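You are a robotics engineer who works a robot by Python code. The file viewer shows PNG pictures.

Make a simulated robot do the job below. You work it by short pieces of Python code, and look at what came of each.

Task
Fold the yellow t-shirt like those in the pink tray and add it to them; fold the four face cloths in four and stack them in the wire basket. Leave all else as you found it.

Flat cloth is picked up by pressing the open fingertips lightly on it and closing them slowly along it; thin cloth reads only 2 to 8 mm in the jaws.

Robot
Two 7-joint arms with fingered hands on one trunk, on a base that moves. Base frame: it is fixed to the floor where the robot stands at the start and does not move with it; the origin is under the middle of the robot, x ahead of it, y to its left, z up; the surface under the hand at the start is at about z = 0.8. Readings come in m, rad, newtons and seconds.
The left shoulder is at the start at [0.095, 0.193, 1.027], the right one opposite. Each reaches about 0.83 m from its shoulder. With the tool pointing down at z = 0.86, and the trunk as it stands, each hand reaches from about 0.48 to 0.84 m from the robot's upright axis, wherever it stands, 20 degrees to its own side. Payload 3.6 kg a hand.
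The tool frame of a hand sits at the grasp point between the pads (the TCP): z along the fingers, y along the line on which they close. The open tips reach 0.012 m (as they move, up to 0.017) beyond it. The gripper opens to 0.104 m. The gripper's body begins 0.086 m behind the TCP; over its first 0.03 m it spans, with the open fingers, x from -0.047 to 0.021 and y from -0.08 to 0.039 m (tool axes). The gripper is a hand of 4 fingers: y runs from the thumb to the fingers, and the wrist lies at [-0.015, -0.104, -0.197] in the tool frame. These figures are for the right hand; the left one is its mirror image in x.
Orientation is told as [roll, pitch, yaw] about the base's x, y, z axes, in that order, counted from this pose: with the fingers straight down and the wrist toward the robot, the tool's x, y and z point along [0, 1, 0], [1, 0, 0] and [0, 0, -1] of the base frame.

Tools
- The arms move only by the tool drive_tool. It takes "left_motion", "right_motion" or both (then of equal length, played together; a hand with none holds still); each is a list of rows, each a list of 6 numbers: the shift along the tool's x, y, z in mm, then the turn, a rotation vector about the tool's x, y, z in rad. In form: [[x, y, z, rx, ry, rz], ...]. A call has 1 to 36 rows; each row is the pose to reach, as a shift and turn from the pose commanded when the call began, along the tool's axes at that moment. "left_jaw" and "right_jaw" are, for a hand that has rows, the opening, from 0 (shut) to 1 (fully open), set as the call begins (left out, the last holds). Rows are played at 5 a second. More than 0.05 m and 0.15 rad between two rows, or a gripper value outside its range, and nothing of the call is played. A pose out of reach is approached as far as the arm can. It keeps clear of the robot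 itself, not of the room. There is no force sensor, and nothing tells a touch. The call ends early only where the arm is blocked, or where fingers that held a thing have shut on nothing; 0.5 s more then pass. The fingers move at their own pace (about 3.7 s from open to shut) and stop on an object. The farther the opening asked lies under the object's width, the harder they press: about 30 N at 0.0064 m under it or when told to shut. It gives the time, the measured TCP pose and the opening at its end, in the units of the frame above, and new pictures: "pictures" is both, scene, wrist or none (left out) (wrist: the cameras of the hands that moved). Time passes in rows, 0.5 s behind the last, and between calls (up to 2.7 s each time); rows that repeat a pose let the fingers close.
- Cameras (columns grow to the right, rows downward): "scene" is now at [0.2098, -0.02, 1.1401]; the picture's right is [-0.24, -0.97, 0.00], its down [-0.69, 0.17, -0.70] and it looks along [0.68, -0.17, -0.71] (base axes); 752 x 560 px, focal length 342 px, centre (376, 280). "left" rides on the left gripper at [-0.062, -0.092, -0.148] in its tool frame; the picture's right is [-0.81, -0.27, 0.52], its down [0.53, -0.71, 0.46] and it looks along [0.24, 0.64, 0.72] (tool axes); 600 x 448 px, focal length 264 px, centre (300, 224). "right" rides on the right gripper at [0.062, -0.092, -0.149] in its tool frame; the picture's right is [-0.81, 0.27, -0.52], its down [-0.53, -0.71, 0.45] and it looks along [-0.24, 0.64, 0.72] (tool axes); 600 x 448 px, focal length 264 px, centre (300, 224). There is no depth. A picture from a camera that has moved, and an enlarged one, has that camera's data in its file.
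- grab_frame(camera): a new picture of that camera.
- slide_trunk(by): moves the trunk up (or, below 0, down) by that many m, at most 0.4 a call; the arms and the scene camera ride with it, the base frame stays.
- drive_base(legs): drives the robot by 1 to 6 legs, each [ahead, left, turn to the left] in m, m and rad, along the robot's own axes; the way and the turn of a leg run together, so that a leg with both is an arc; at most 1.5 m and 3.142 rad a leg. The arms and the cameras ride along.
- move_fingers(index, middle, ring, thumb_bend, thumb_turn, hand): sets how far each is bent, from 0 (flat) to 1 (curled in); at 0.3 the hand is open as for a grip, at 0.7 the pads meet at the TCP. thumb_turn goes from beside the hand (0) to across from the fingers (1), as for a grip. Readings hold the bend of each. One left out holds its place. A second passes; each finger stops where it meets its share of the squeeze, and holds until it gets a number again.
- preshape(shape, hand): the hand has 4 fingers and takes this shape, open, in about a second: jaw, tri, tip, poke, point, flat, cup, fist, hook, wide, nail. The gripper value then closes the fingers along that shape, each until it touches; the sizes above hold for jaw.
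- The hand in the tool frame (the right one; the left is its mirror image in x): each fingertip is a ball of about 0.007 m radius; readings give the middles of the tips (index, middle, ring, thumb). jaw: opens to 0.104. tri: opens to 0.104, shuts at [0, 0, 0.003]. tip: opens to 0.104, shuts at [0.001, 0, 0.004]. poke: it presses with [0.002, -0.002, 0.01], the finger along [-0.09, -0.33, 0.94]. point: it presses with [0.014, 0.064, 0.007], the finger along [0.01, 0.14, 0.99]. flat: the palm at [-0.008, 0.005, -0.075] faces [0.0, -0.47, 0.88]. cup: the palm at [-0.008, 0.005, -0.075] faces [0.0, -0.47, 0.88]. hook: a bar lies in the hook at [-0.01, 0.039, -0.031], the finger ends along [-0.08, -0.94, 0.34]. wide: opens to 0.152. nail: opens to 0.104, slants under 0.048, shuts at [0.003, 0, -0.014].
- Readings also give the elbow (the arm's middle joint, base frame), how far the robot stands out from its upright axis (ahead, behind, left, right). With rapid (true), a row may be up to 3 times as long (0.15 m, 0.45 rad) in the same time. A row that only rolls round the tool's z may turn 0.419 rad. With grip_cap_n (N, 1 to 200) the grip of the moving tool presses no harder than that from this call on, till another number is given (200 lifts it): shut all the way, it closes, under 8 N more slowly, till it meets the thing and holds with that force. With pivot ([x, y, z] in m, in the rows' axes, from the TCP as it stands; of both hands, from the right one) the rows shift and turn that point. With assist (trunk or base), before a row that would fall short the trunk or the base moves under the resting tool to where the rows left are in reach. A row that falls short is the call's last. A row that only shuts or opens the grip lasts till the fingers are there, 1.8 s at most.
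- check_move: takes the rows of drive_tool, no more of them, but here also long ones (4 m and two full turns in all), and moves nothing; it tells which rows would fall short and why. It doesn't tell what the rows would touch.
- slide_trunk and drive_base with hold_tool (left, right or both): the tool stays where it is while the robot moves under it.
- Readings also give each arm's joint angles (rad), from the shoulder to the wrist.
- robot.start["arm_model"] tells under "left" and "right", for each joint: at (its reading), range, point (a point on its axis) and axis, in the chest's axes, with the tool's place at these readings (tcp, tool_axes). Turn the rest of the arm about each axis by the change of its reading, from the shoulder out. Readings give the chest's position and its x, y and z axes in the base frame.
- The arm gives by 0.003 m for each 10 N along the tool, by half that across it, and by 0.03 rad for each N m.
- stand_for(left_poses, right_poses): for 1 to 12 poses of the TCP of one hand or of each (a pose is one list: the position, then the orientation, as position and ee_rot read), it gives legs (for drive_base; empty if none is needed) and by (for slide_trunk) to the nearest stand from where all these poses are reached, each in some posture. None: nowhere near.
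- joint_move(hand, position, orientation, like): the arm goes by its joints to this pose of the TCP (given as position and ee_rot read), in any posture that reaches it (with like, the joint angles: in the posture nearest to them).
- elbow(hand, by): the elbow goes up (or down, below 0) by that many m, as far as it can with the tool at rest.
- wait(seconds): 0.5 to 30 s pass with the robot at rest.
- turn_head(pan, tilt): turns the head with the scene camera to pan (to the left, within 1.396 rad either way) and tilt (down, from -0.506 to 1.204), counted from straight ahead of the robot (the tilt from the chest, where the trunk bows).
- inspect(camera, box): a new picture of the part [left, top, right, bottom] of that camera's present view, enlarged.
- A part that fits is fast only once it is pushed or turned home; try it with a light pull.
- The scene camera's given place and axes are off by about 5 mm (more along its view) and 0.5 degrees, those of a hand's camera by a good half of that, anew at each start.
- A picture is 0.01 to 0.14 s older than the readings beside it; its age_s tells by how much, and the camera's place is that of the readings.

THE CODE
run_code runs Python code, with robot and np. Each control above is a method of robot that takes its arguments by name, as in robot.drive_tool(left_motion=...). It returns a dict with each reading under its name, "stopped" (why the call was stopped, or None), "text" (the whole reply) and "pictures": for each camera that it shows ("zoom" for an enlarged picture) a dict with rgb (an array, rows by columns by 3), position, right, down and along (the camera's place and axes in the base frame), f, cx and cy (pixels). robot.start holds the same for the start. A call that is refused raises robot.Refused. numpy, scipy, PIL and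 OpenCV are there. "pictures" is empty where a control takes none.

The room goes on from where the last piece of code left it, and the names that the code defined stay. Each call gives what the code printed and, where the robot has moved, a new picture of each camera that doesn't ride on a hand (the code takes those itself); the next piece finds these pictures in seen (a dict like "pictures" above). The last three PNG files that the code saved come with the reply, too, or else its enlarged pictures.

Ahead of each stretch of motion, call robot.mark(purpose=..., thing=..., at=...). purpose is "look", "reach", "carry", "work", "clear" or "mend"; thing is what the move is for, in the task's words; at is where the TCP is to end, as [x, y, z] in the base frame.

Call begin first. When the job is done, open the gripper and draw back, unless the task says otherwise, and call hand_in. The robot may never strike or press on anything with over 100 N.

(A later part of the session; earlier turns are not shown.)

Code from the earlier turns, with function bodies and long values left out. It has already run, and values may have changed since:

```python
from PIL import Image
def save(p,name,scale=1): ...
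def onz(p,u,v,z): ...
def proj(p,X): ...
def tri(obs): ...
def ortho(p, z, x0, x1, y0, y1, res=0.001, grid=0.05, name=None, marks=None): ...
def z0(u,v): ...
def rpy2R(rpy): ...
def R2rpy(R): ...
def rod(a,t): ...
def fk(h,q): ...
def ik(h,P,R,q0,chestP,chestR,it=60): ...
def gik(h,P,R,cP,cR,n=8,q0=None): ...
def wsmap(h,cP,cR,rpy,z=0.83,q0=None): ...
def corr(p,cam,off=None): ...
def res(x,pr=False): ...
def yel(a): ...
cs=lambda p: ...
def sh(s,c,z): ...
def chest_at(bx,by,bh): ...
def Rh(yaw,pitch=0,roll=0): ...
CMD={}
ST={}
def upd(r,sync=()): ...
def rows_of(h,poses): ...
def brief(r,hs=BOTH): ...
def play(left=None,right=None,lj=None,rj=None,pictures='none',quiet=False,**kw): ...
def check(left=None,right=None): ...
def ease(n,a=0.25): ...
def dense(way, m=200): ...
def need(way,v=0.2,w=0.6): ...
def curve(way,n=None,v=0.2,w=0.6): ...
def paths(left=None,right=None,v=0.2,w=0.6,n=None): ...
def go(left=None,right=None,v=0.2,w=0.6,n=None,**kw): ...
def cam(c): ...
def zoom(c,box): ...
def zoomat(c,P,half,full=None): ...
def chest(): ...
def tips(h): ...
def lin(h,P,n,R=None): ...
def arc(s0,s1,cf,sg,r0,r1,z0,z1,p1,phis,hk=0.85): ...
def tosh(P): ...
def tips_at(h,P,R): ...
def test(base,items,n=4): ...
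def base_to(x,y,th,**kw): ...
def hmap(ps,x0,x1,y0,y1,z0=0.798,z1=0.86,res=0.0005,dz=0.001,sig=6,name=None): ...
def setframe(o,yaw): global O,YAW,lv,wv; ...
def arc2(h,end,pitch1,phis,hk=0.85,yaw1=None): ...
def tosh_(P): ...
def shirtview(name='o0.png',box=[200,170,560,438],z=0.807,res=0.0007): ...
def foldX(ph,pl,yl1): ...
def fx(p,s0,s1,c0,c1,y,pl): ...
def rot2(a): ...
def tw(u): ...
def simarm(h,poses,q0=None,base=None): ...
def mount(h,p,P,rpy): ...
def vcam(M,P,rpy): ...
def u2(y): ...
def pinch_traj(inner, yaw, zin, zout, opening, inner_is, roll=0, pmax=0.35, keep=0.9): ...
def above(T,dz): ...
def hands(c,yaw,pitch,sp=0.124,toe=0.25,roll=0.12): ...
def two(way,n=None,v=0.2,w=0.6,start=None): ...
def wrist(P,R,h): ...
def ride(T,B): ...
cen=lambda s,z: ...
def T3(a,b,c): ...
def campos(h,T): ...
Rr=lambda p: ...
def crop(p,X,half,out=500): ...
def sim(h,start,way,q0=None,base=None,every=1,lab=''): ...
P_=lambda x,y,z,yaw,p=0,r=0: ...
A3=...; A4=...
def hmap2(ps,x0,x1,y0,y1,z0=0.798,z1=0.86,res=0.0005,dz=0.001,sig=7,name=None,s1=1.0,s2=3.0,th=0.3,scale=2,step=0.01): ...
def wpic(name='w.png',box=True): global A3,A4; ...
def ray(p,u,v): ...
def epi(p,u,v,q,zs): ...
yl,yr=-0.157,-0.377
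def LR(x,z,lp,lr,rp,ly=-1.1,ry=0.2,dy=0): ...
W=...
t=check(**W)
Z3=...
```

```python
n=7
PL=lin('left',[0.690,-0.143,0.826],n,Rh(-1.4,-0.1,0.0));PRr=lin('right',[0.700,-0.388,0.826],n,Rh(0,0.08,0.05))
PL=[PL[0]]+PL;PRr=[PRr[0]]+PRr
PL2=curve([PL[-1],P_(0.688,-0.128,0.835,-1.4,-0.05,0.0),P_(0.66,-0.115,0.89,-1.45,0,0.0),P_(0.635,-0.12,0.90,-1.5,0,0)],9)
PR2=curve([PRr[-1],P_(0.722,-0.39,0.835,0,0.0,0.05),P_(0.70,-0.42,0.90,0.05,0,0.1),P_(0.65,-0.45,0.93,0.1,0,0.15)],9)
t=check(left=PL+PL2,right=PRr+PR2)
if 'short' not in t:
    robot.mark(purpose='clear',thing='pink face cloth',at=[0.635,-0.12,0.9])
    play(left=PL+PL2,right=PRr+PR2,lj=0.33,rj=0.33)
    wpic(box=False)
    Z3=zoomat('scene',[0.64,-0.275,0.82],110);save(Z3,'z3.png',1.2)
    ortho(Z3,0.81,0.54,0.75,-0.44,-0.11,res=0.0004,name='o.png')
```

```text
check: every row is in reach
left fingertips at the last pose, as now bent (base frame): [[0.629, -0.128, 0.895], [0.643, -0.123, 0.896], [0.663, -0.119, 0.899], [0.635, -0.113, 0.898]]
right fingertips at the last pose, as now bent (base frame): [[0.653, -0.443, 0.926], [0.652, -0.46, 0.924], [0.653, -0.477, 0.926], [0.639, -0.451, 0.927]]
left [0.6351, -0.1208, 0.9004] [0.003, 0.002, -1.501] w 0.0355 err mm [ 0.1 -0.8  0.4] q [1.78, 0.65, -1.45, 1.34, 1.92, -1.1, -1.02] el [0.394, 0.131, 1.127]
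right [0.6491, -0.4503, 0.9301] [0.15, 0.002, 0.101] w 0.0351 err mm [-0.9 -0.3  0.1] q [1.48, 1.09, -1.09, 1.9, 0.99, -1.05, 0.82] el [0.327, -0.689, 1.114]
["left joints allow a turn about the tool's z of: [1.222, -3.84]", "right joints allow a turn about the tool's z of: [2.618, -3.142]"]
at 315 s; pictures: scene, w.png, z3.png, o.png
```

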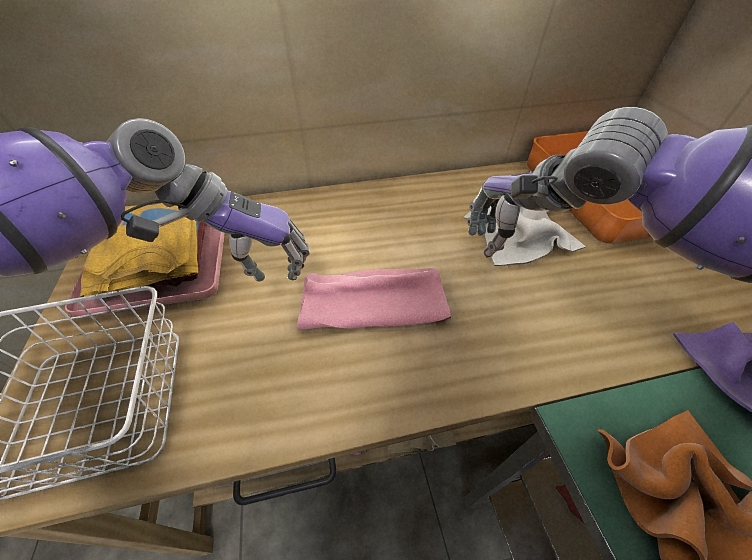

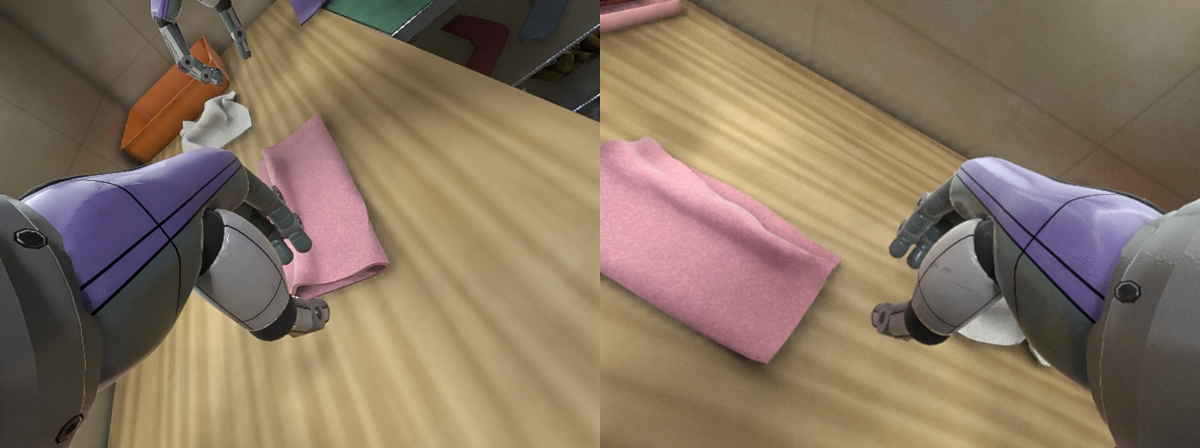

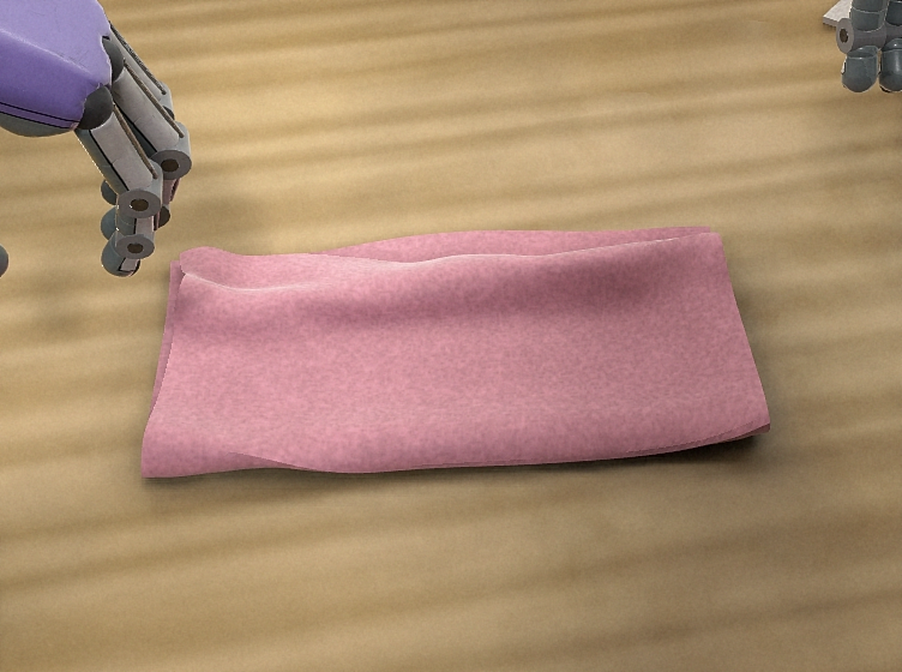

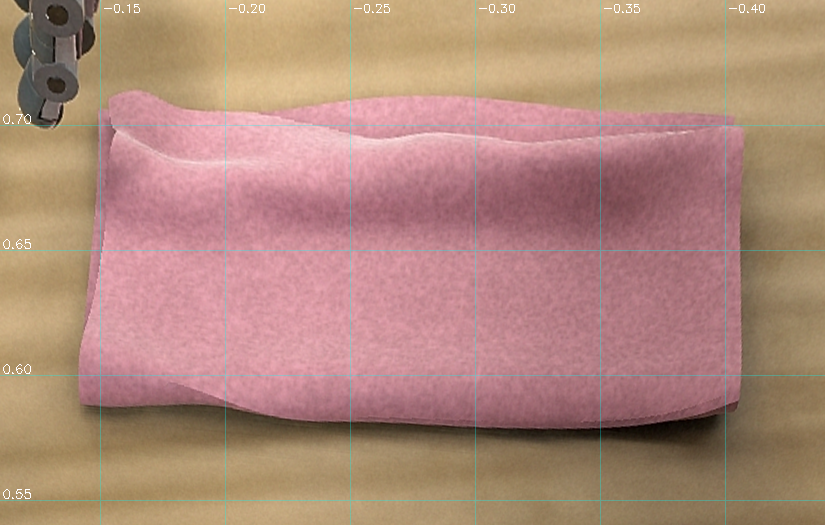

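```python
a=zoomat('left',[0.66,-0.16,0.815],55);b=zoomat('right',[0.685,-0.37,0.815],70);c=zoomat('left',[0.68,-0.38,0.815],40);d=zoomat('right',[0.68,-0.17,0.815],45)
Image.fromarray(np.vstack([np.hstack([a['rgb'],b['rgb']]),np.hstack([c['rgb'],d['rgb']])])).save('c.png')
b2=zoomat('right',[0.64,-0.28,0.815],135)
_=hmap2([Z3,b2],0.56,0.74,-0.43,-0.13,res=0.0006,z1=0.85,scale=1,step=0.018,name='h.png')
```

```text
at 315 s; pictures: c.png, h.png
```

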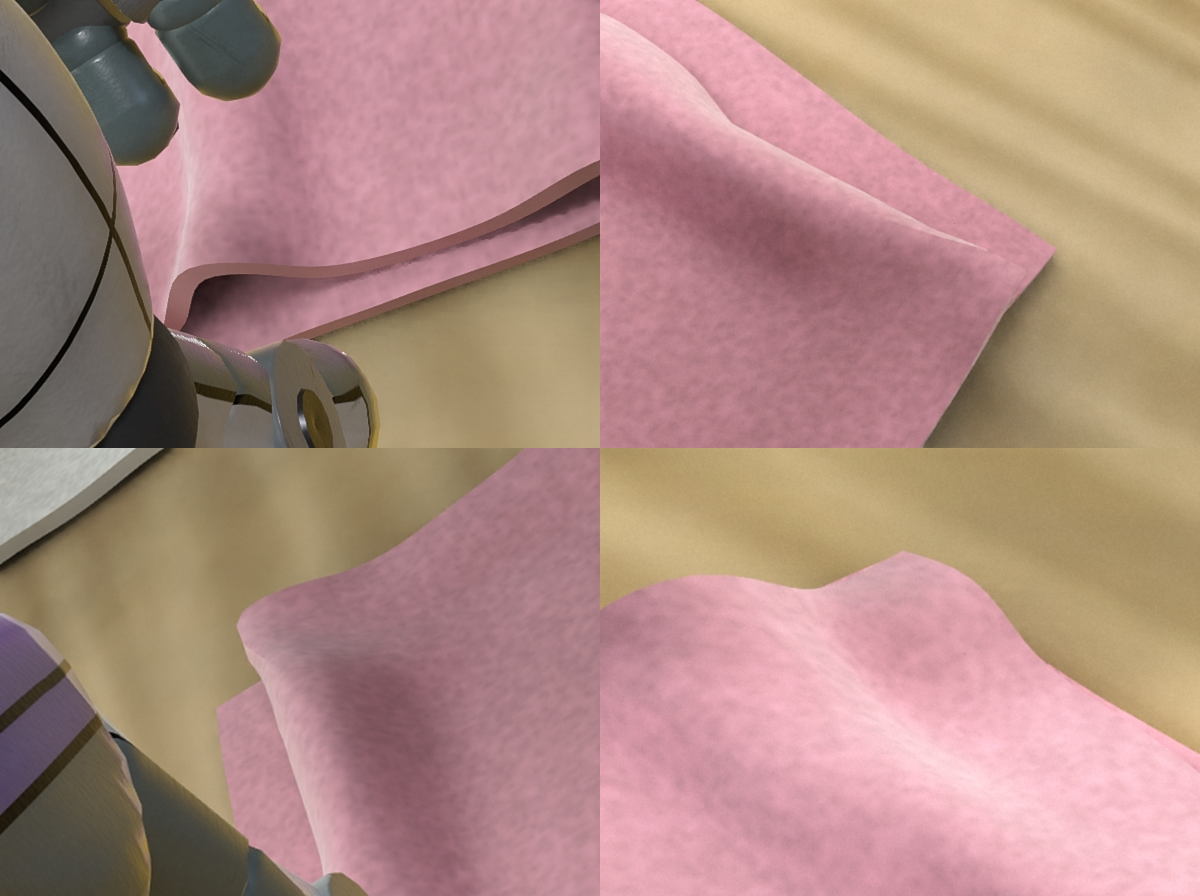

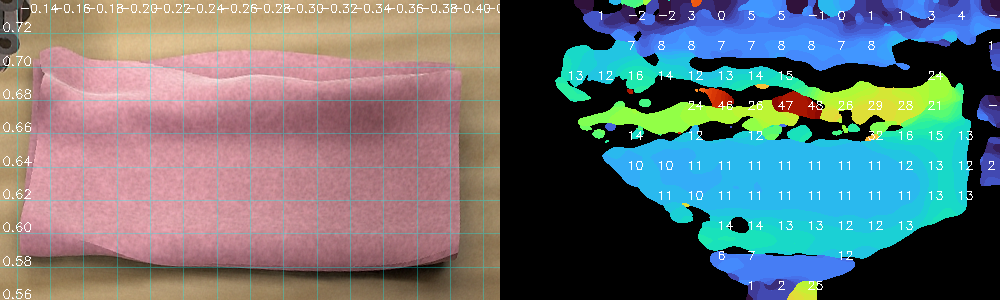

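```python
for yw in(-1.57,-1.35):
    q=sim('left',CMD['left'],[P_(0.635,-0.39,0.88,yw),P_(0.635,-0.392,0.813,yw,0.1),P_(0.635,-0.38,0.813,yw,0.3),P_(0.635,-0.27,0.92,yw,0),P_(0.635,-0.17,0.83,yw,-0.3)])
    q=sim('right',CMD['right'],[P_(0.635,-0.39,0.88,yw),P_(0.635,-0.392,0.813,yw,0.1),P_(0.635,-0.38,0.813,yw,0.3),P_(0.635,-0.27,0.92,yw,0),P_(0.635,-0.17,0.83,yw,-0.3)])
q=sim('right',CMD['right'],[P_(0.635,-0.39,0.88,1.57),P_(0.635,-0.392,0.813,1.57,-0.1),P_(0.635,-0.27,0.92,1.57,0),P_(0.635,-0.17,0.83,1.57,0.3)])
```

```text
l [ 0.635 -0.39   0.88 ] [ 0.    0.   -1.57] maxerr 0.0004 q [ 1.78 -0.07 -1.53  0.87  1.82 -0.98 -0.85] el [ 0.447 -0.082  1.116] minelz 1.116
 l [ 0.635 -0.392  0.813] [ 0.    0.1  -1.57] maxerr 0.0003 q [ 1.7  -0.23 -1.57  0.56  1.79 -0.99 -0.99] el [ 0.43  -0.134  1.093] minelz 1.093
 l [ 0.635 -0.38   0.813] [ 0.    0.3  -1.57] maxerr 0.0027 q [ 1.72 -0.37 -1.57  0.38  1.64 -1.12 -0.95] el [ 0.418 -0.174  1.104] minelz 1.094
 l [ 0.635 -0.27   0.92 ] [ 0.    0.   -1.57] maxerr 0.0003 q [ 1.79  0.3  -1.4   1.23  1.78 -1.11 -0.82] el [0.439 0.033 1.121] minelz 1.105
 l [ 0.635 -0.17   0.83 ] [ 0.   -0.3  -1.57] maxerr 0.0004 q [ 1.47  0.5  -1.19  1.08  2.05 -1.1  -1.42] el [0.386 0.092 1.046] minelz 1.046
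 r [ 0.635 -0.39   0.88 ] [ 0.    0.   -1.57] maxerr 0.0004 q [ 1.82  0.43 -1.62  1.43  1.08 -1.98  2.6 ] el [ 0.459 -0.521  1.128] minelz 1.063
 r [ 0.635 -0.392  0.813] [ 0.    0.1  -1.57] maxerr 0.0001 q [ 1.71  0.45 -1.63  1.37  1.04 -1.79  2.58] el [ 0.448 -0.528  1.097] minelz 1.097
 r [ 0.635 -0.38   0.813] [ 0.    0.3  -1.57] maxerr 0.0001 q [ 1.68  0.54 -1.55  1.43  1.1  -1.67  2.55] el [ 0.438 -0.554  1.095] minelz 1.095
 r [ 0.635 -0.27   0.92 ] [ 0.    0.   -1.57] maxerr 0.0005 q [ 1.98  0.08 -1.74  1.17  1.32 -1.98  2.69] el [ 0.477 -0.412  1.169] minelz 1.097
 r [ 0.635 -0.17   0.83 ] [ 0.   -0.3  -1.57] maxerr 0.0494 q [ 1.71 -0.37 -1.8   0.57  1.   -1.98  2.55] el [ 0.422 -0.279  1.096] minelz 1.096
 l [ 0.635 -0.39   0.88 ] [ 0.    0.   -1.35] maxerr 0.0002 q [ 1.81  0.01 -1.6   1.05  1.67 -0.84 -0.46] el [ 0.45  -0.059  1.121] minelz 1.121
 l [ 0.635 -0.392  0.813] [ 0.    0.1  -1.35] maxerr 0.0002 q [ 1.71 -0.14 -1.64  0.79  1.66 -0.85 -0.58] el [ 0.437 -0.104  1.093] minelz 1.093
 l [ 0.635 -0.38   0.813] [-0.    0.3  -1.35] maxerr 0.0003 q [ 1.75 -0.31 -1.69  0.52  1.67 -1.03 -0.62] el [ 0.427 -0.155  1.106] minelz 1.094
 l [ 0.635 -0.27   0.92 ] [ 0.    0.   -1.35] maxerr 0.0003 q [ 1.87  0.37 -1.56  1.37  1.73 -0.91 -0.51] el [0.438 0.053 1.142] minelz 1.108
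 l [ 0.635 -0.17   0.83 ] [ 0.   -0.3  -1.35] maxerr 0.0004 q [ 1.48  0.63 -1.32  1.3   2.04 -0.8  -1.19] el [0.369 0.125 1.055] minelz 1.055
 r [ 0.635 -0.39   0.88 ] [ 0.    0.   -1.35] maxerr 0.0002 q [ 1.75  0.49 -1.54  1.56  0.91 -1.98  2.41] el [ 0.45  -0.538  1.112] minelz 1.058
 r [ 0.635 -0.392  0.813] [ 0.    0.1  -1.35] maxerr 0.0001 q [ 1.65  0.5  -1.55  1.47  0.88 -1.79  2.39] el [ 0.438 -0.543  1.083] minelz 1.083
 r [ 0.635 -0.38   0.813] [-0.    0.3  -1.35] maxerr 0.0001 q [ 1.62  0.57 -1.46  1.48  0.98 -1.67  2.33] el [ 0.429 -0.562  1.082] minelz 1.082
 r [ 0.635 -0.27   0.92 ] [ 0.    0.   -1.35] maxerr 0.0005 q [ 1.94  0.14 -1.68  1.32  1.16 -1.98  2.54] el [ 0.477 -0.431  1.159] minelz 1.083
 r [ 0.635 -0.17   0.83 ] [ 0.   -0.3  -1.35] maxerr 0.0284 q [ 1.64 -0.37 -1.66  0.62  0.68 -1.98  2.38] el [ 0.415 -0.279  1.08 ] minelz 1.080
 r [ 0.635 -0.39   0.88 ] [0.   0.   1.57] maxerr 0.0004 q [ 1.54  0.79 -1.15  1.37  1.8  -1.24 -1.11] el [ 0.391 -0.624  1.089] minelz 1.089
 r [ 0.635 -0.392  0.813] [ 0.   -0.1   1.57] maxerr 0.0002 q [ 1.4   0.74 -1.11  1.2   1.88 -1.16 -1.34] el [ 0.383 -0.613  1.055] minelz 1.055
 r [ 0.635 -0.27   0.92 ] [0.   0.   1.57] maxerr 0.0005 q [ 1.66  0.58 -1.21  1.42  1.7  -1.2  -0.82] el [ 0.433 -0.566  1.099] minelz 1.057
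 r [ 0.635 -0.17   0.83 ] [0.   0.3  1.57] maxerr 0.0004 q [ 1.68  0.13 -1.44  1.03  1.44 -1.19 -0.67] el [ 0.461 -0.428  1.088] minelz 1.088
at 315 s; pictures: none, as the robot has not moved
```

```python
TR=pinch_traj([0.638,-0.375],1.57,0.8120,0.8068,0.32,'fingers',roll=0.03,keep=0.7)
print(TR[0][0],TR[-1][0],R2rpy(TR[0][1]),R2rpy(TR[-1][1]))
pp=paths(right=[P_(0.64,-0.41,0.875,1.25,-0.08,0.05),above(TR[0],0.025),TR[0]],left=[P_(0.62,-0.08,0.93,-0.7,0,-0.1)],v=0.15,w=0.9)
t=check(left=pp['left'],right=pp['right']+TR)
if 'short' not in t:
    robot.mark(purpose='reach',thing='right end of the pink face cloth',at=TR[0][0].round(3).tolist())
    play(**pp,rj=0.32)
    d0=zoomat('right',CMD['right'][0],70)
    play(right=TR+[TR[-1]]*3,rj=0,grip_cap_n=30)
    d1=zoomat('right',CMD['right'][0],70)
    robot.mark(purpose='work',thing='pink face cloth',at=[0.638,-0.172,0.835])
    play(right=lin('right',CMD['right'][0]+[0,0.008,0.035],3,Rh(1.57,-0.2,0.03)))
    d2=zoomat('right',CMD['right'][0],90);c2=zoomat('scene',CMD['right'][0]+[0,0.03,-0.02],55)
    Image.fromarray(np.vstack([np.hstack([d0['rgb'],d1['rgb']]),np.hstack([d2['rgb'],c2['rgb'][56:504,76:676]])])).save('c.png')
    print(ST['right_fingertips'])
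```

```text
[ 0.63809195 -0.39890342  0.8130759 ] [ 0.63810047 -0.38820505  0.81289757] [ 0.03       -0.11020603  1.57      ] [ 0.03       -0.33101173  1.57      ]
check: every row is in reach
left fingertips at the last pose, as now bent (base frame): [[0.634, -0.101, 0.926], [0.645, -0.088, 0.925], [0.657, -0.075, 0.927], [0.6, -0.065, 0.927]]
right fingertips at the last pose, as now bent (base frame): [[0.632, -0.365, 0.817], [0.649, -0.364, 0.817], [0.665, -0.365, 0.82], [0.638, -0.412, 0.802]]
Traceback (most recent call last):
  File "code146", line 7, in <module>
    play(**pp,rj=0.32)
    ~~~~^^^^^^^^^^^^^^
  File "code16", line 29, in play
    r=upd(robot.drive_tool(**a))
          ~~~~~~~~~~~~~~~~^^^^^
Refused: row 4 steps farther than a row can; nothing moved
at 315 s; pictures: scene
```

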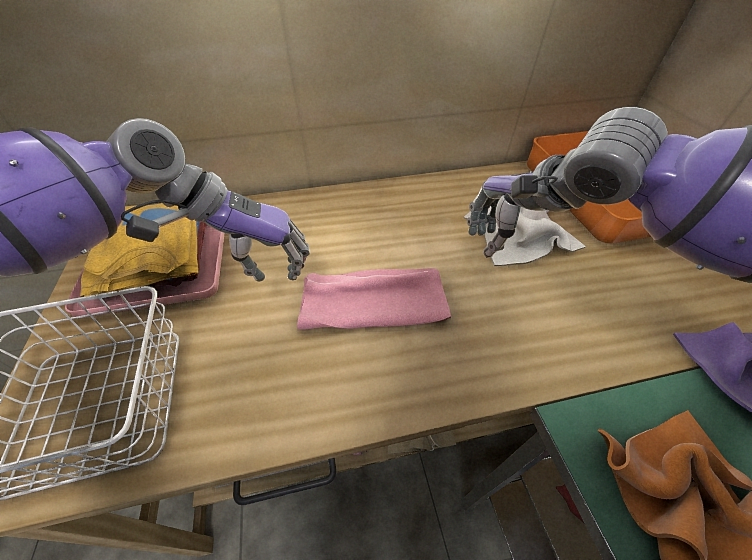

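```python
pp=paths(right=[P_(0.64,-0.41,0.875,1.25,-0.08,0.05),above(TR[0],0.025),TR[0]],left=[P_(0.63,-0.03,0.965,-0.5,0,-0.1)],v=0.15,w=0.65)
robot.mark(purpose='reach',thing='right end of the pink face cloth',at=TR[0][0].round(3).tolist())
play(**pp,rj=0.32)
d0=zoomat('right',CMD['right'][0],70)
play(right=TR+[TR[-1]]*3,rj=0,grip_cap_n=30)
d1=zoomat('right',CMD['right'][0],70)
robot.mark(purpose='work',thing='pink face cloth',at=[0.638,-0.172,0.835])
play(right=lin('right',CMD['right'][0]+[0,0.008,0.035],3,Rh(1.57,-0.25,0.03)))
d2=zoomat('right',CMD['right'][0],90);c2=zoomat('scene',CMD['right'][0]+[0,0.03,-0.02],55)
Image.fromarray(np.vstack([np.hstack([d0['rgb'],d1['rgb']]),np.hstack([d2['rgb'],c2['rgb'][56:504,76:676]])])).save('c.png')
print(ST['right_fingertips'])
```

```text
left [0.6294, -0.0304, 0.965] [-0.101, -0.002, -0.497] w 0.0355 err mm [-0.6 -0.4  0. ] q [1.92, 1.03, -1.53, 1.78, 1.45, -0.88, 0.26] el [0.316, 0.214, 1.171]
right [0.6378, -0.3995, 0.8149] [0.03, -0.11, 1.573] w 0.0343 err mm [-0.3 -0.6  1.8] q [1.4, 0.71, -1.06, 1.13, 1.88, -1.23, -1.37] el [0.386, -0.606, 1.051]
["left joints allow a turn about the tool's z of: [2.094, -3.142]", "right joints allow a turn about the tool's z of: [4.363, -0.873]"]
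right [0.639, -0.3895, 0.8162] [0.024, -0.332, 1.569] w 0.0 err mm [ 0.9 -1.3  3.3] q [1.33, 0.68, -0.98, 1.0, 2.08, -1.27, -1.58] el [0.382, -0.599, 1.037]
["right joints allow a turn about the tool's z of: [0.873, -0.698]"]
right [0.6377, -0.3808, 0.8482] [0.033, -0.251, 1.567] w 0.0 err mm [-0.4 -0.6  0.3] q [1.39, 0.73, -1.01, 1.16, 2.0, -1.24, -1.39] el [0.383, -0.611, 1.053]
["right joints allow a turn about the tool's z of: [4.014, -1.222]"]
[[0.0068, 0.005, 0.0036], [-0.0112, 0.0052, 0.0041], [-0.0267, -0.0003, 0.0003], [-0.0008, -0.0048, 0.003]]
at 323 s; pictures: scene, c.png
```

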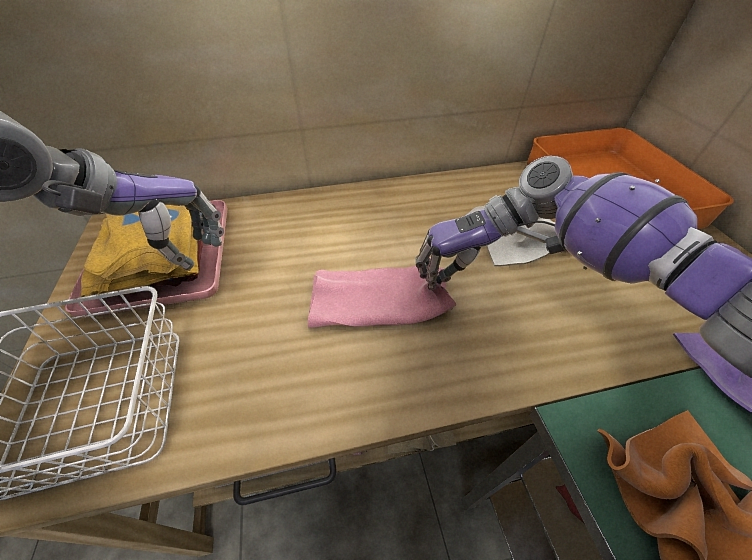

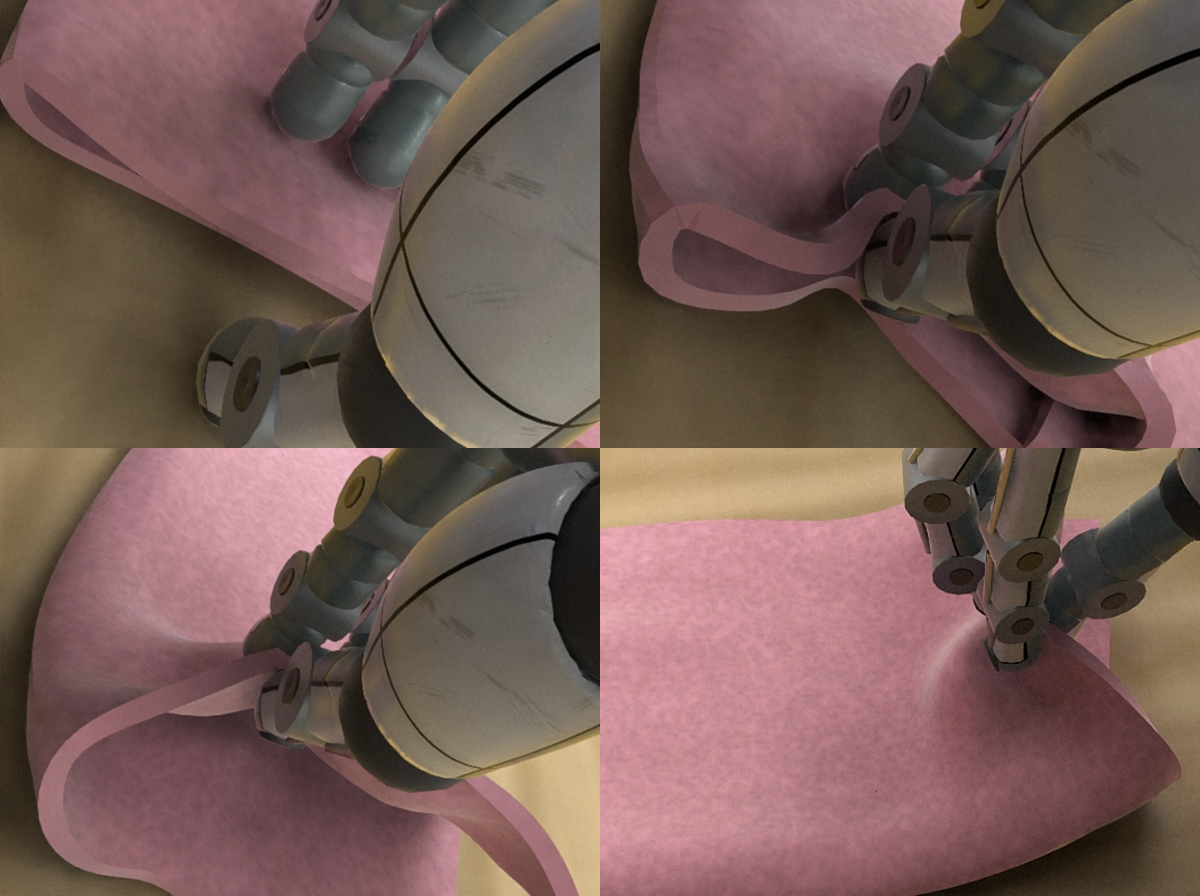

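```python
Z3=zoomat('scene',[0.64,-0.29,0.82],100);save(Z3,'z3.png',1.2)
ortho(Z3,0.81,0.54,0.75,-0.46,-0.13,res=0.0004,name='o.png')
A4=cam('right');save(A4,'w.png',1.5)
```

```text
at 323 s; pictures: z3.png, o.png, w.png
```

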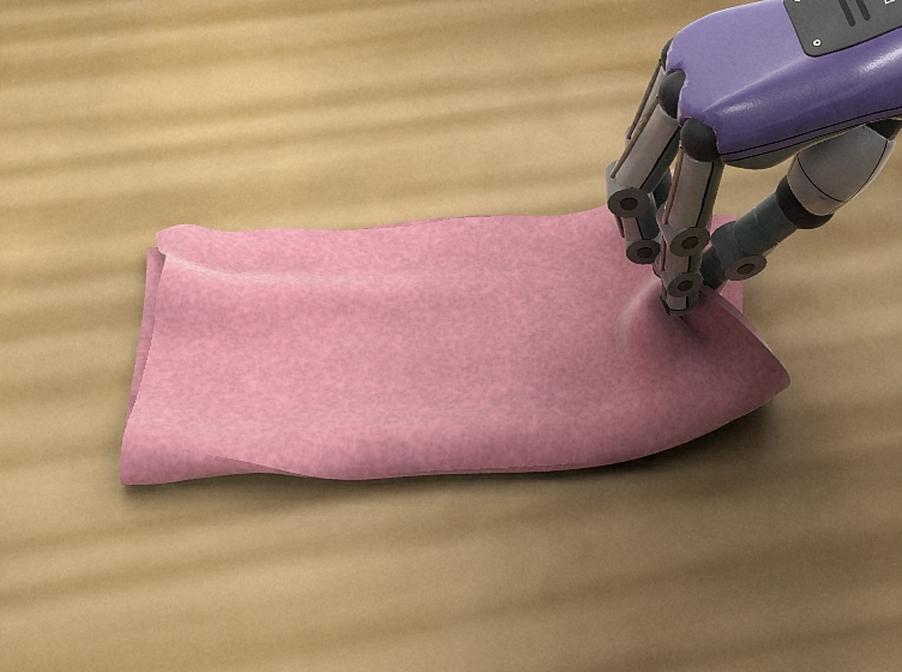

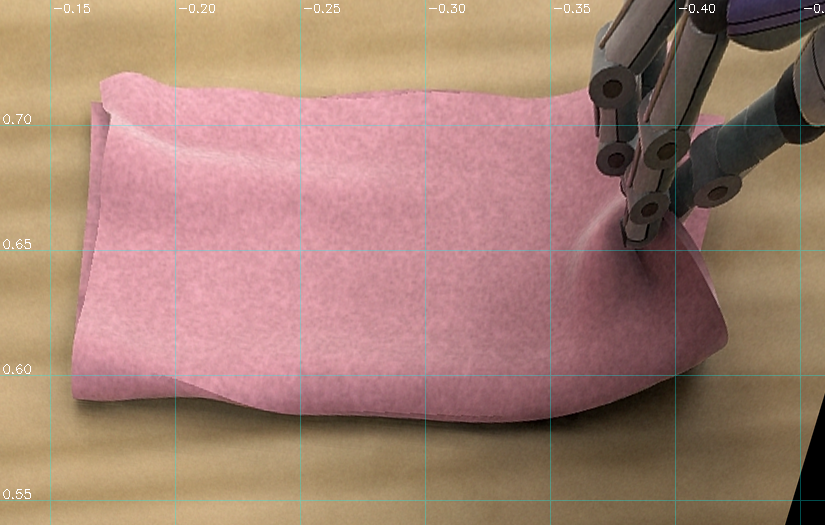

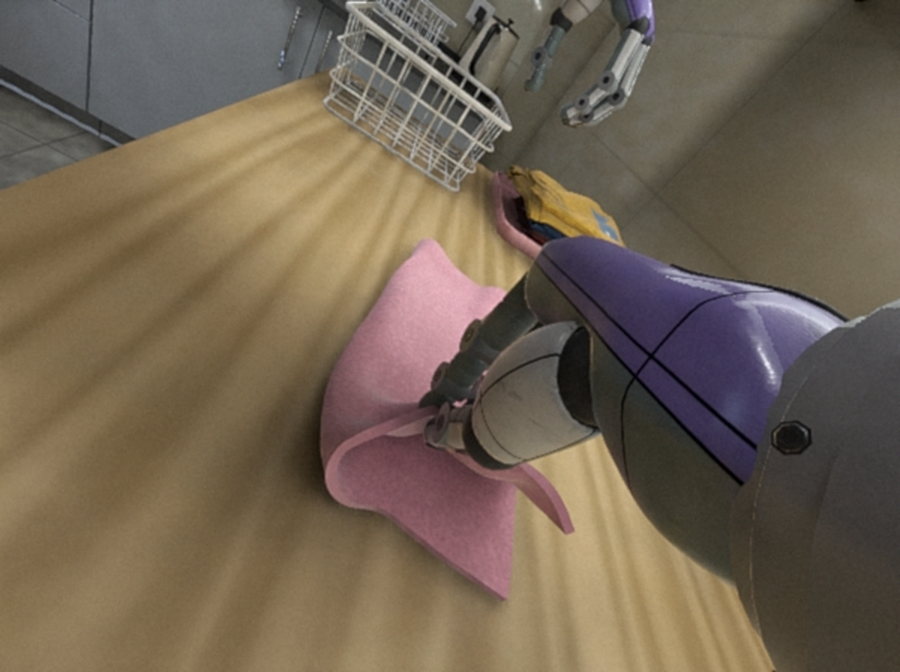

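```python
robot.mark(purpose='mend',thing='pink face cloth',at=[0.638,-0.396,0.826])
play(right=lin('right',[0.638,-0.396,0.826],3,Rh(1.57,-0.3,0.03)),quiet=True)
PRr=lin('right',[0.638,-0.418,0.829],6,Rh(1.57,-0.1,0.03));PRr=[CMD['right']]+PRr
PR2=curve([PRr[-1],P_(0.636,-0.44,0.85,1.5,0,0.03),P_(0.61,-0.50,0.93,0.9,0,0.1)],12)
PL=[CMD['left']]*3+curve([CMD['left'],P_(0.63,-0.26,0.915,-1.45,0,0)],16)
t=check(left=PL,right=PRr+PR2)
if 'short' not in t:
    robot.mark(purpose='reach',thing='middle of the pink face cloth',at=[0.635,-0.29,0.815])
    play(left=PL,right=PRr+PR2,rj=0.3,lj=0.75)
    wpic(box=False)
    Z3=zoomat('scene',[0.64,-0.29,0.82],100);save(Z3,'z3.png',1.2)
    ortho(Z3,0.81,0.54,0.75,-0.46,-0.13,res=0.0004,name='o.png')
```

```text
["right joints allow a turn about the tool's z of: [0.873, -0.698]"]
check: every row is in reach
left fingertips at the last pose, as now bent (base frame): [[0.627, -0.285, 0.911], [0.644, -0.283, 0.911], [0.661, -0.282, 0.915], [0.627, -0.236, 0.912]]
right fingertips at the last pose, as now bent (base frame): [[0.608, -0.493, 0.926], [0.622, -0.504, 0.925], [0.632, -0.518, 0.927], [0.607, -0.505, 0.927]]
left [0.6299, -0.2613, 0.9152] [0.002, -0.004, -1.452] w 0.0768 err mm [-0.1 -1.3  0.2] q [1.83, 0.38, -1.52, 1.35, 1.78, -0.97, -0.66] el [0.435, 0.0559, 1.133]
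right [0.6096, -0.5005, 0.9299] [0.096, 0.0, 0.901] w 0.0347 err mm [-0.4 -0.5 -0.1] q [1.45, 1.2, -1.03, 1.67, 1.75, -1.04, -0.5] el [0.301, -0.708, 1.127]
["left joints allow a turn about the tool's z of: [0.873, -3.316]", "right joints allow a turn about the tool's z of: [3.316, -2.443]"]
at 329 s; pictures: scene, w.png, z3.png, o.png
```

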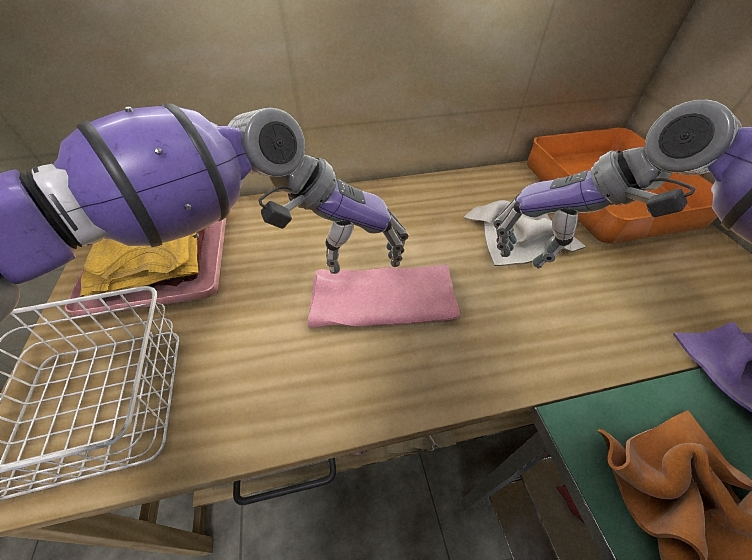

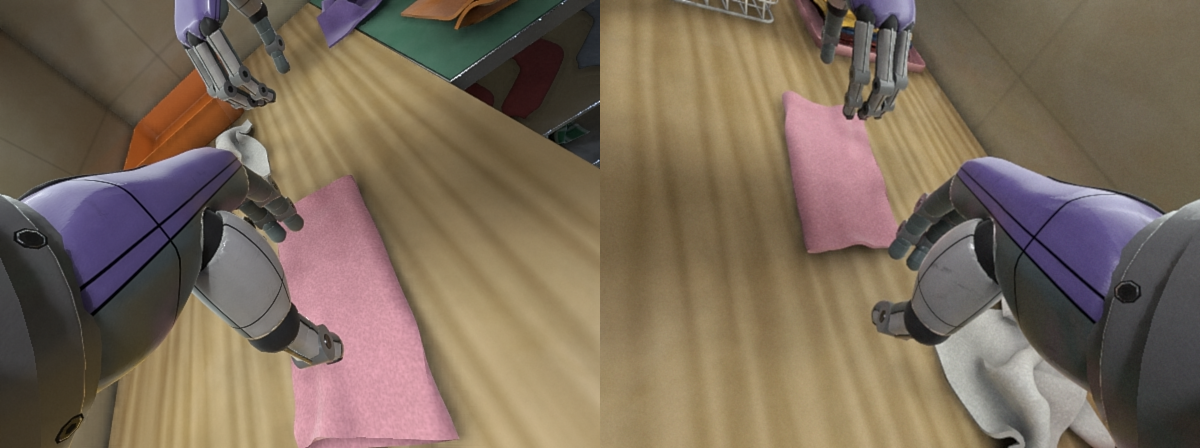

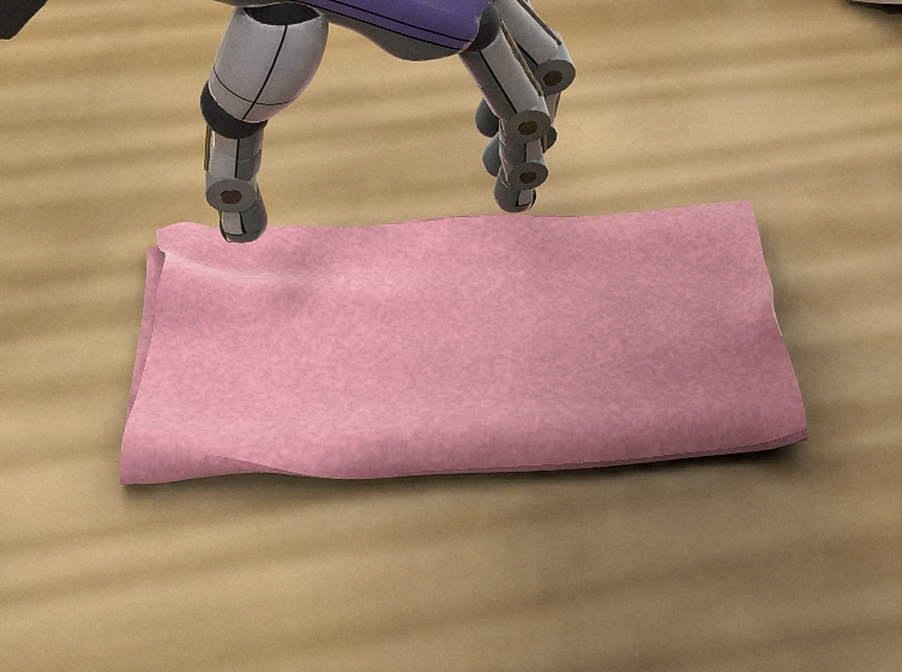

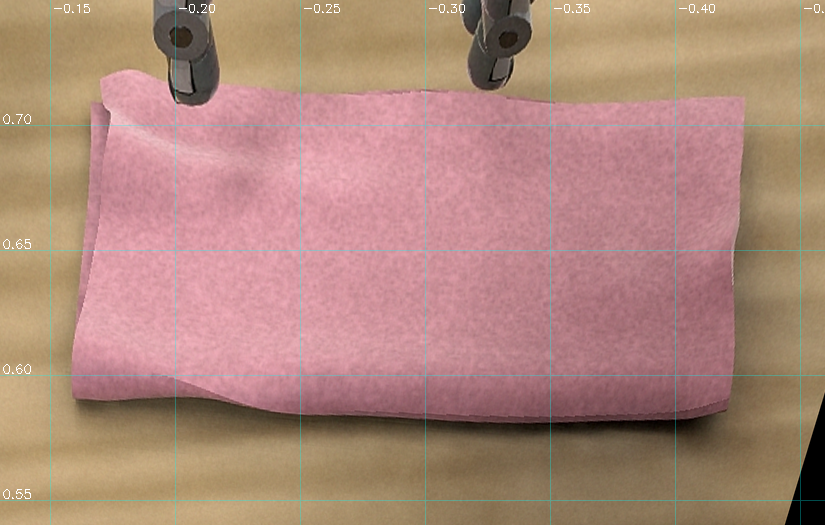

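```python
print(ST['left_fingertips'])
Tm=P_(0.641,-0.2932,0.8155,-1.605,0,0)
pp=paths(left=[above(Tm,0.035),Tm],v=0.12)
t=check(left=pp['left'])
if 'short' not in t:
    robot.mark(purpose='reach',thing='middle of the pink face cloth',at=Tm[0].round(3).tolist())
    play(**pp,lj=0.62)
    print(ST['left_fingertips'],tips('left').round(4))
    d0=zoomat('scene',Tm[0],100)
    robot.mark(purpose='work',thing='pink face cloth',at=Tm[0].round(3).tolist())
    play(left=[Tm]*4,lj=0,grip_cap_n=30)
    print(ST['left_fingertips'])
    d1=zoomat('scene',Tm[0],100);wpic(box=False)
    Image.fromarray(np.hstack([d0['rgb'],d1['rgb']])).save('c.png')
```

```text
[[-0.0059, 0.046, 0.0035], [0.0112, 0.0463, 0.0036], [0.0272, 0.047, 0.0002], [-0.0001, -0.0476, 0.0032]]
check: every row is in reach
left fingertips at the last pose, as now bent (base frame): [[0.633, -0.34, 0.811], [0.65, -0.34, 0.811], [0.667, -0.342, 0.815], [0.642, -0.247, 0.812]]
left [0.6402, -0.2948, 0.8172] [-0.005, -0.005, -1.606] w 0.0636 err mm [-0.8 -1.6  1.7] q [1.65, 0.14, -1.46, 0.93, 1.81, -1.01, -1.07] el [0.435, -0.019, 1.076]
["left joints allow a turn about the tool's z of: [0.349, -0.524]"]
[[-0.0064, 0.0382, 0.0042], [0.011, 0.0389, 0.0037], [0.0273, 0.0399, 0.0003], [-0.0001, -0.0397, 0.0029]] [[ 0.6324 -0.3328  0.8132]
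 [ 0.6498 -0.3341  0.8136]
 [ 0.6661 -0.3356  0.817 ]
 [ 0.6415 -0.2551  0.8141]]
left [0.6409, -0.2943, 0.818] [0.002, 0.002, -1.606] w 0.0 err mm [-0.1 -1.1  2.5] q [1.67, 0.14, -1.5, 0.93, 1.84, -0.99, -1.08] el [0.437, -0.018, 1.081]
["left joints allow a turn about the tool's z of: [0.349, -0.524]"]
[[-0.0064, 0.002, 0.0043], [0.0129, 0.0023, 0.004], [0.0277, -0.0005, 0.0009], [-0.0002, -0.0182, 0.0041]]
at 335 s; pictures: scene, w.png, c.png
```

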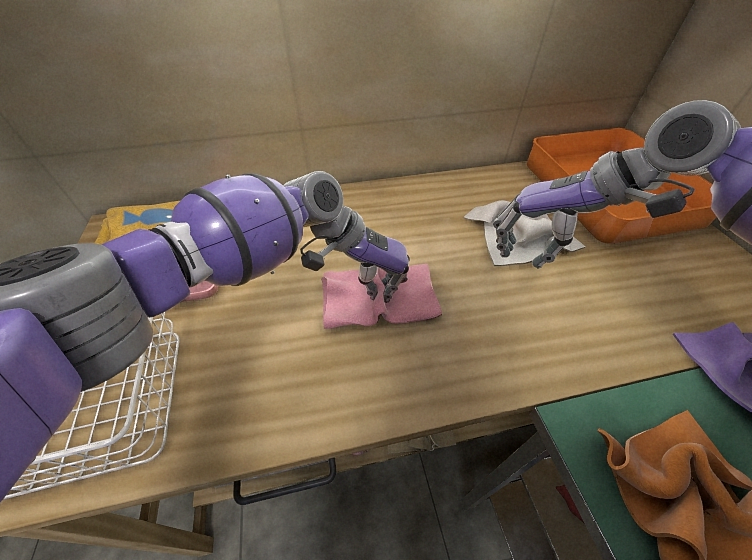

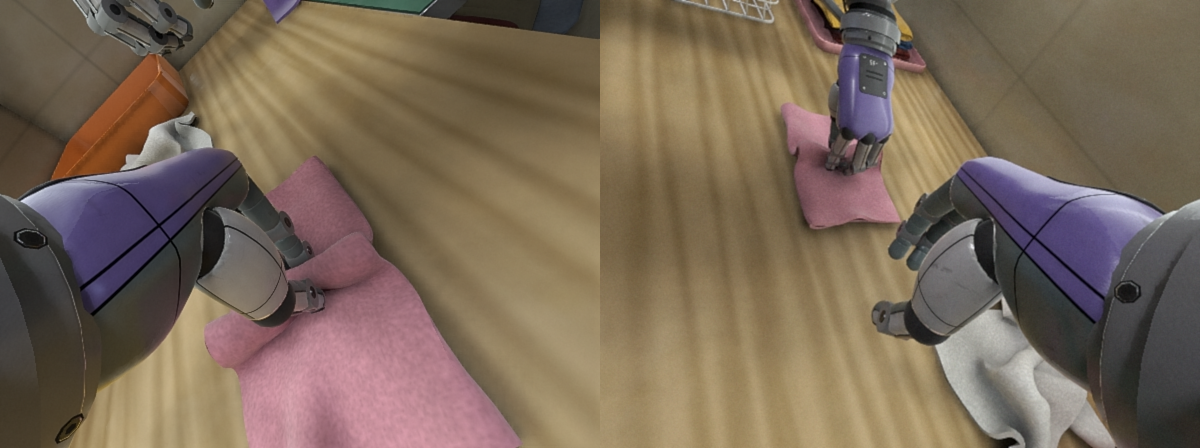

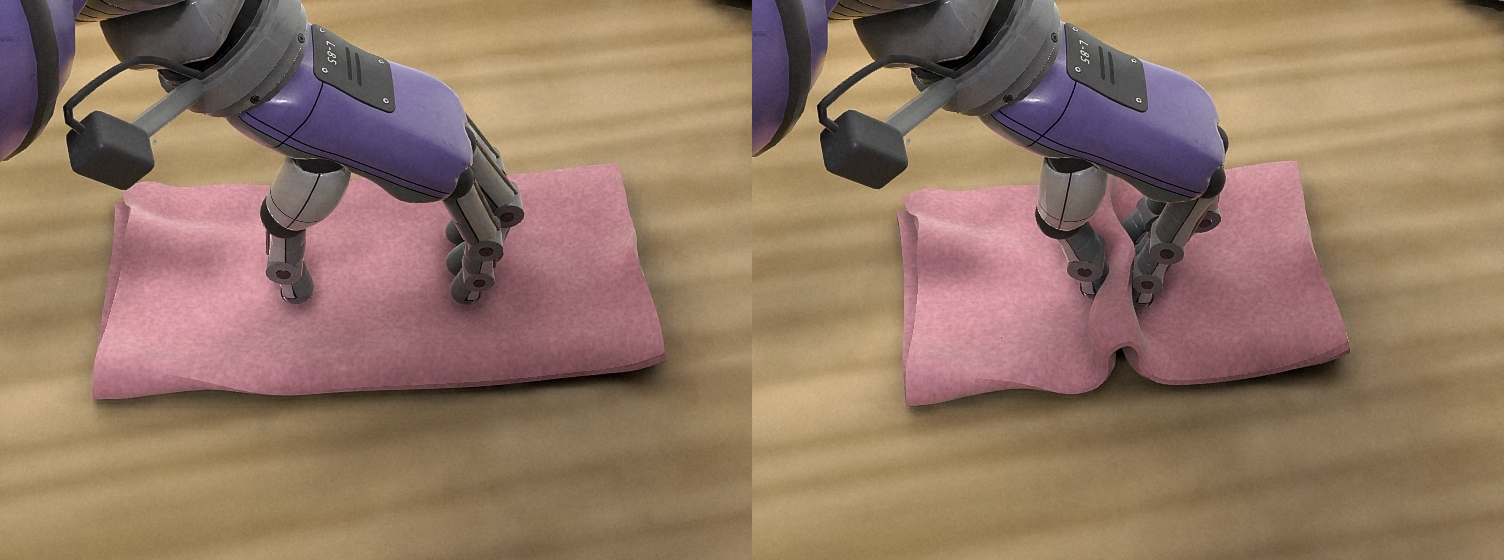

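```python
pp=paths(left=[P_(0.641,-0.293,0.88,-1.605,0,0),P_(0.63,-0.27,0.96,-1.5,0,0)],v=0.12)
robot.mark(purpose='work',thing='pink face cloth',at=[0.63,-0.27,0.96])
play(**pp)
d1=zoomat('scene',CMD['left'][0]+[0,0,-0.03],70);wpic(box=False);d2=zoomat('right',CMD['left'][0]+[0,0,-0.03],90)
Image.fromarray(np.hstack([d1['rgb'][56:504],d2['rgb']])).save('c.png')
```

```text
left [0.6299, -0.2701, 0.96] [0.003, 0.004, -1.498] w 0.0 err mm [-0.1 -0.1  0. ] q [1.9, 0.35, -1.47, 1.34, 1.82, -1.06, -0.66] el [0.441, 0.048, 1.154]
["left joints allow a turn about the tool's z of: [0.873, -3.316]"]
at 337 s; pictures: scene, w.png, c.png
```

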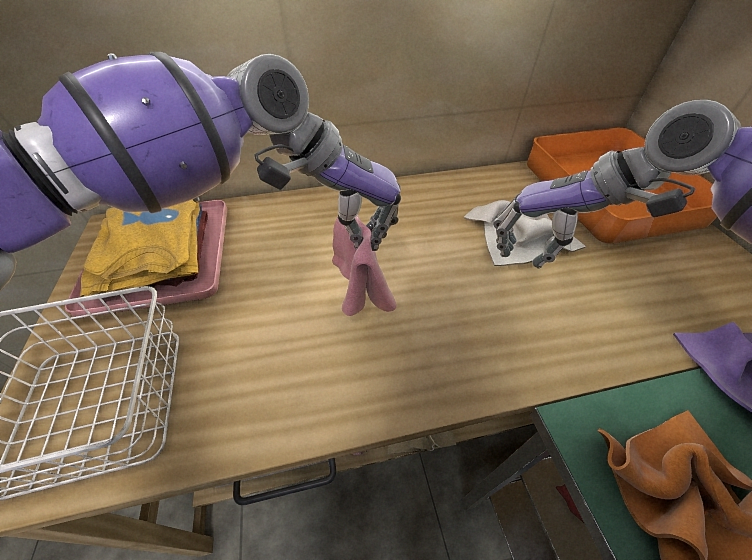

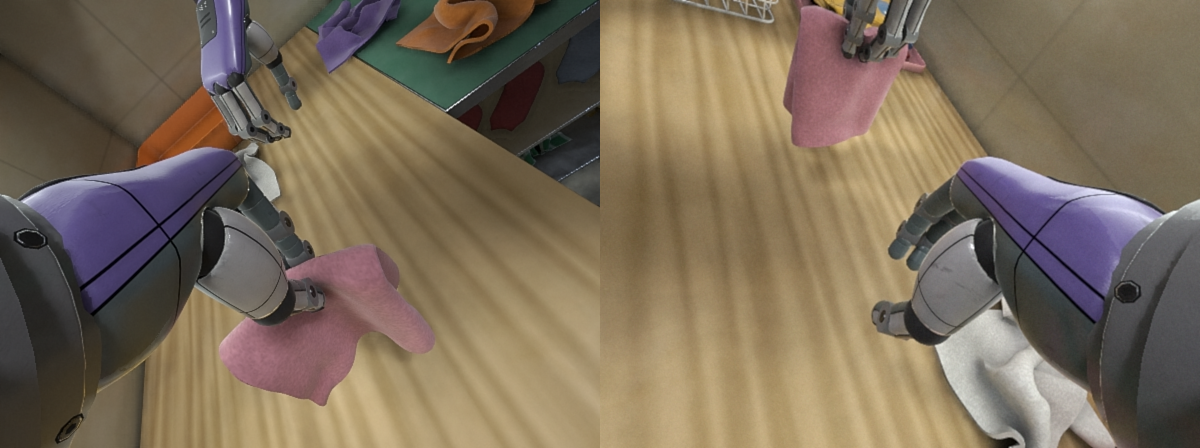

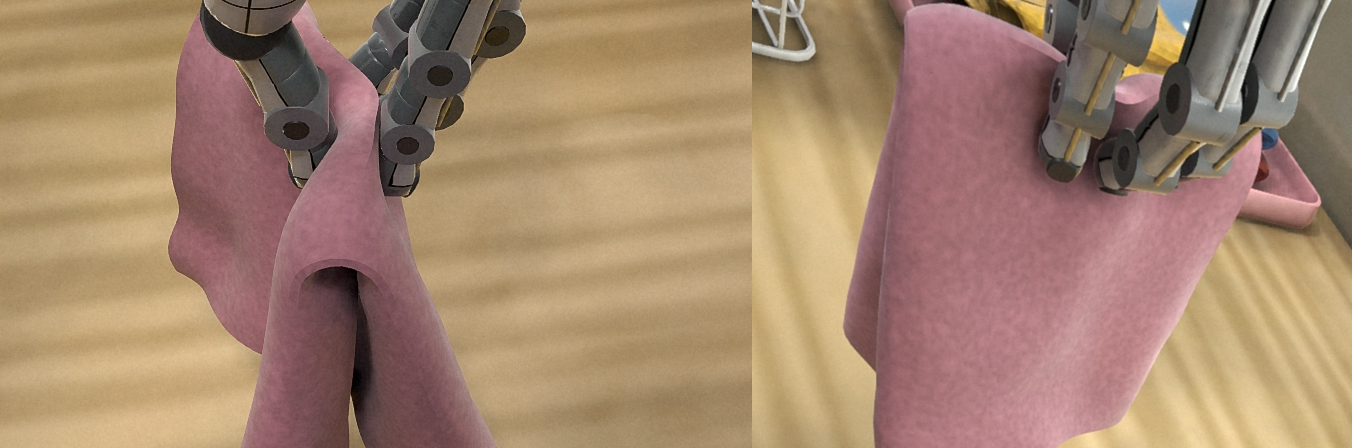

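```python
d1=zoom('scene',[300,205,430,325]);d2=zoom('right',[150,0,350,160]);d3=zoom('left',[200,225,450,420])
save(d1,'a.png',1);Image.fromarray(np.hstack([d3['rgb'],d2['rgb']])).save('c.png')
```

```text
at 339 s; pictures: a.png, c.png
```

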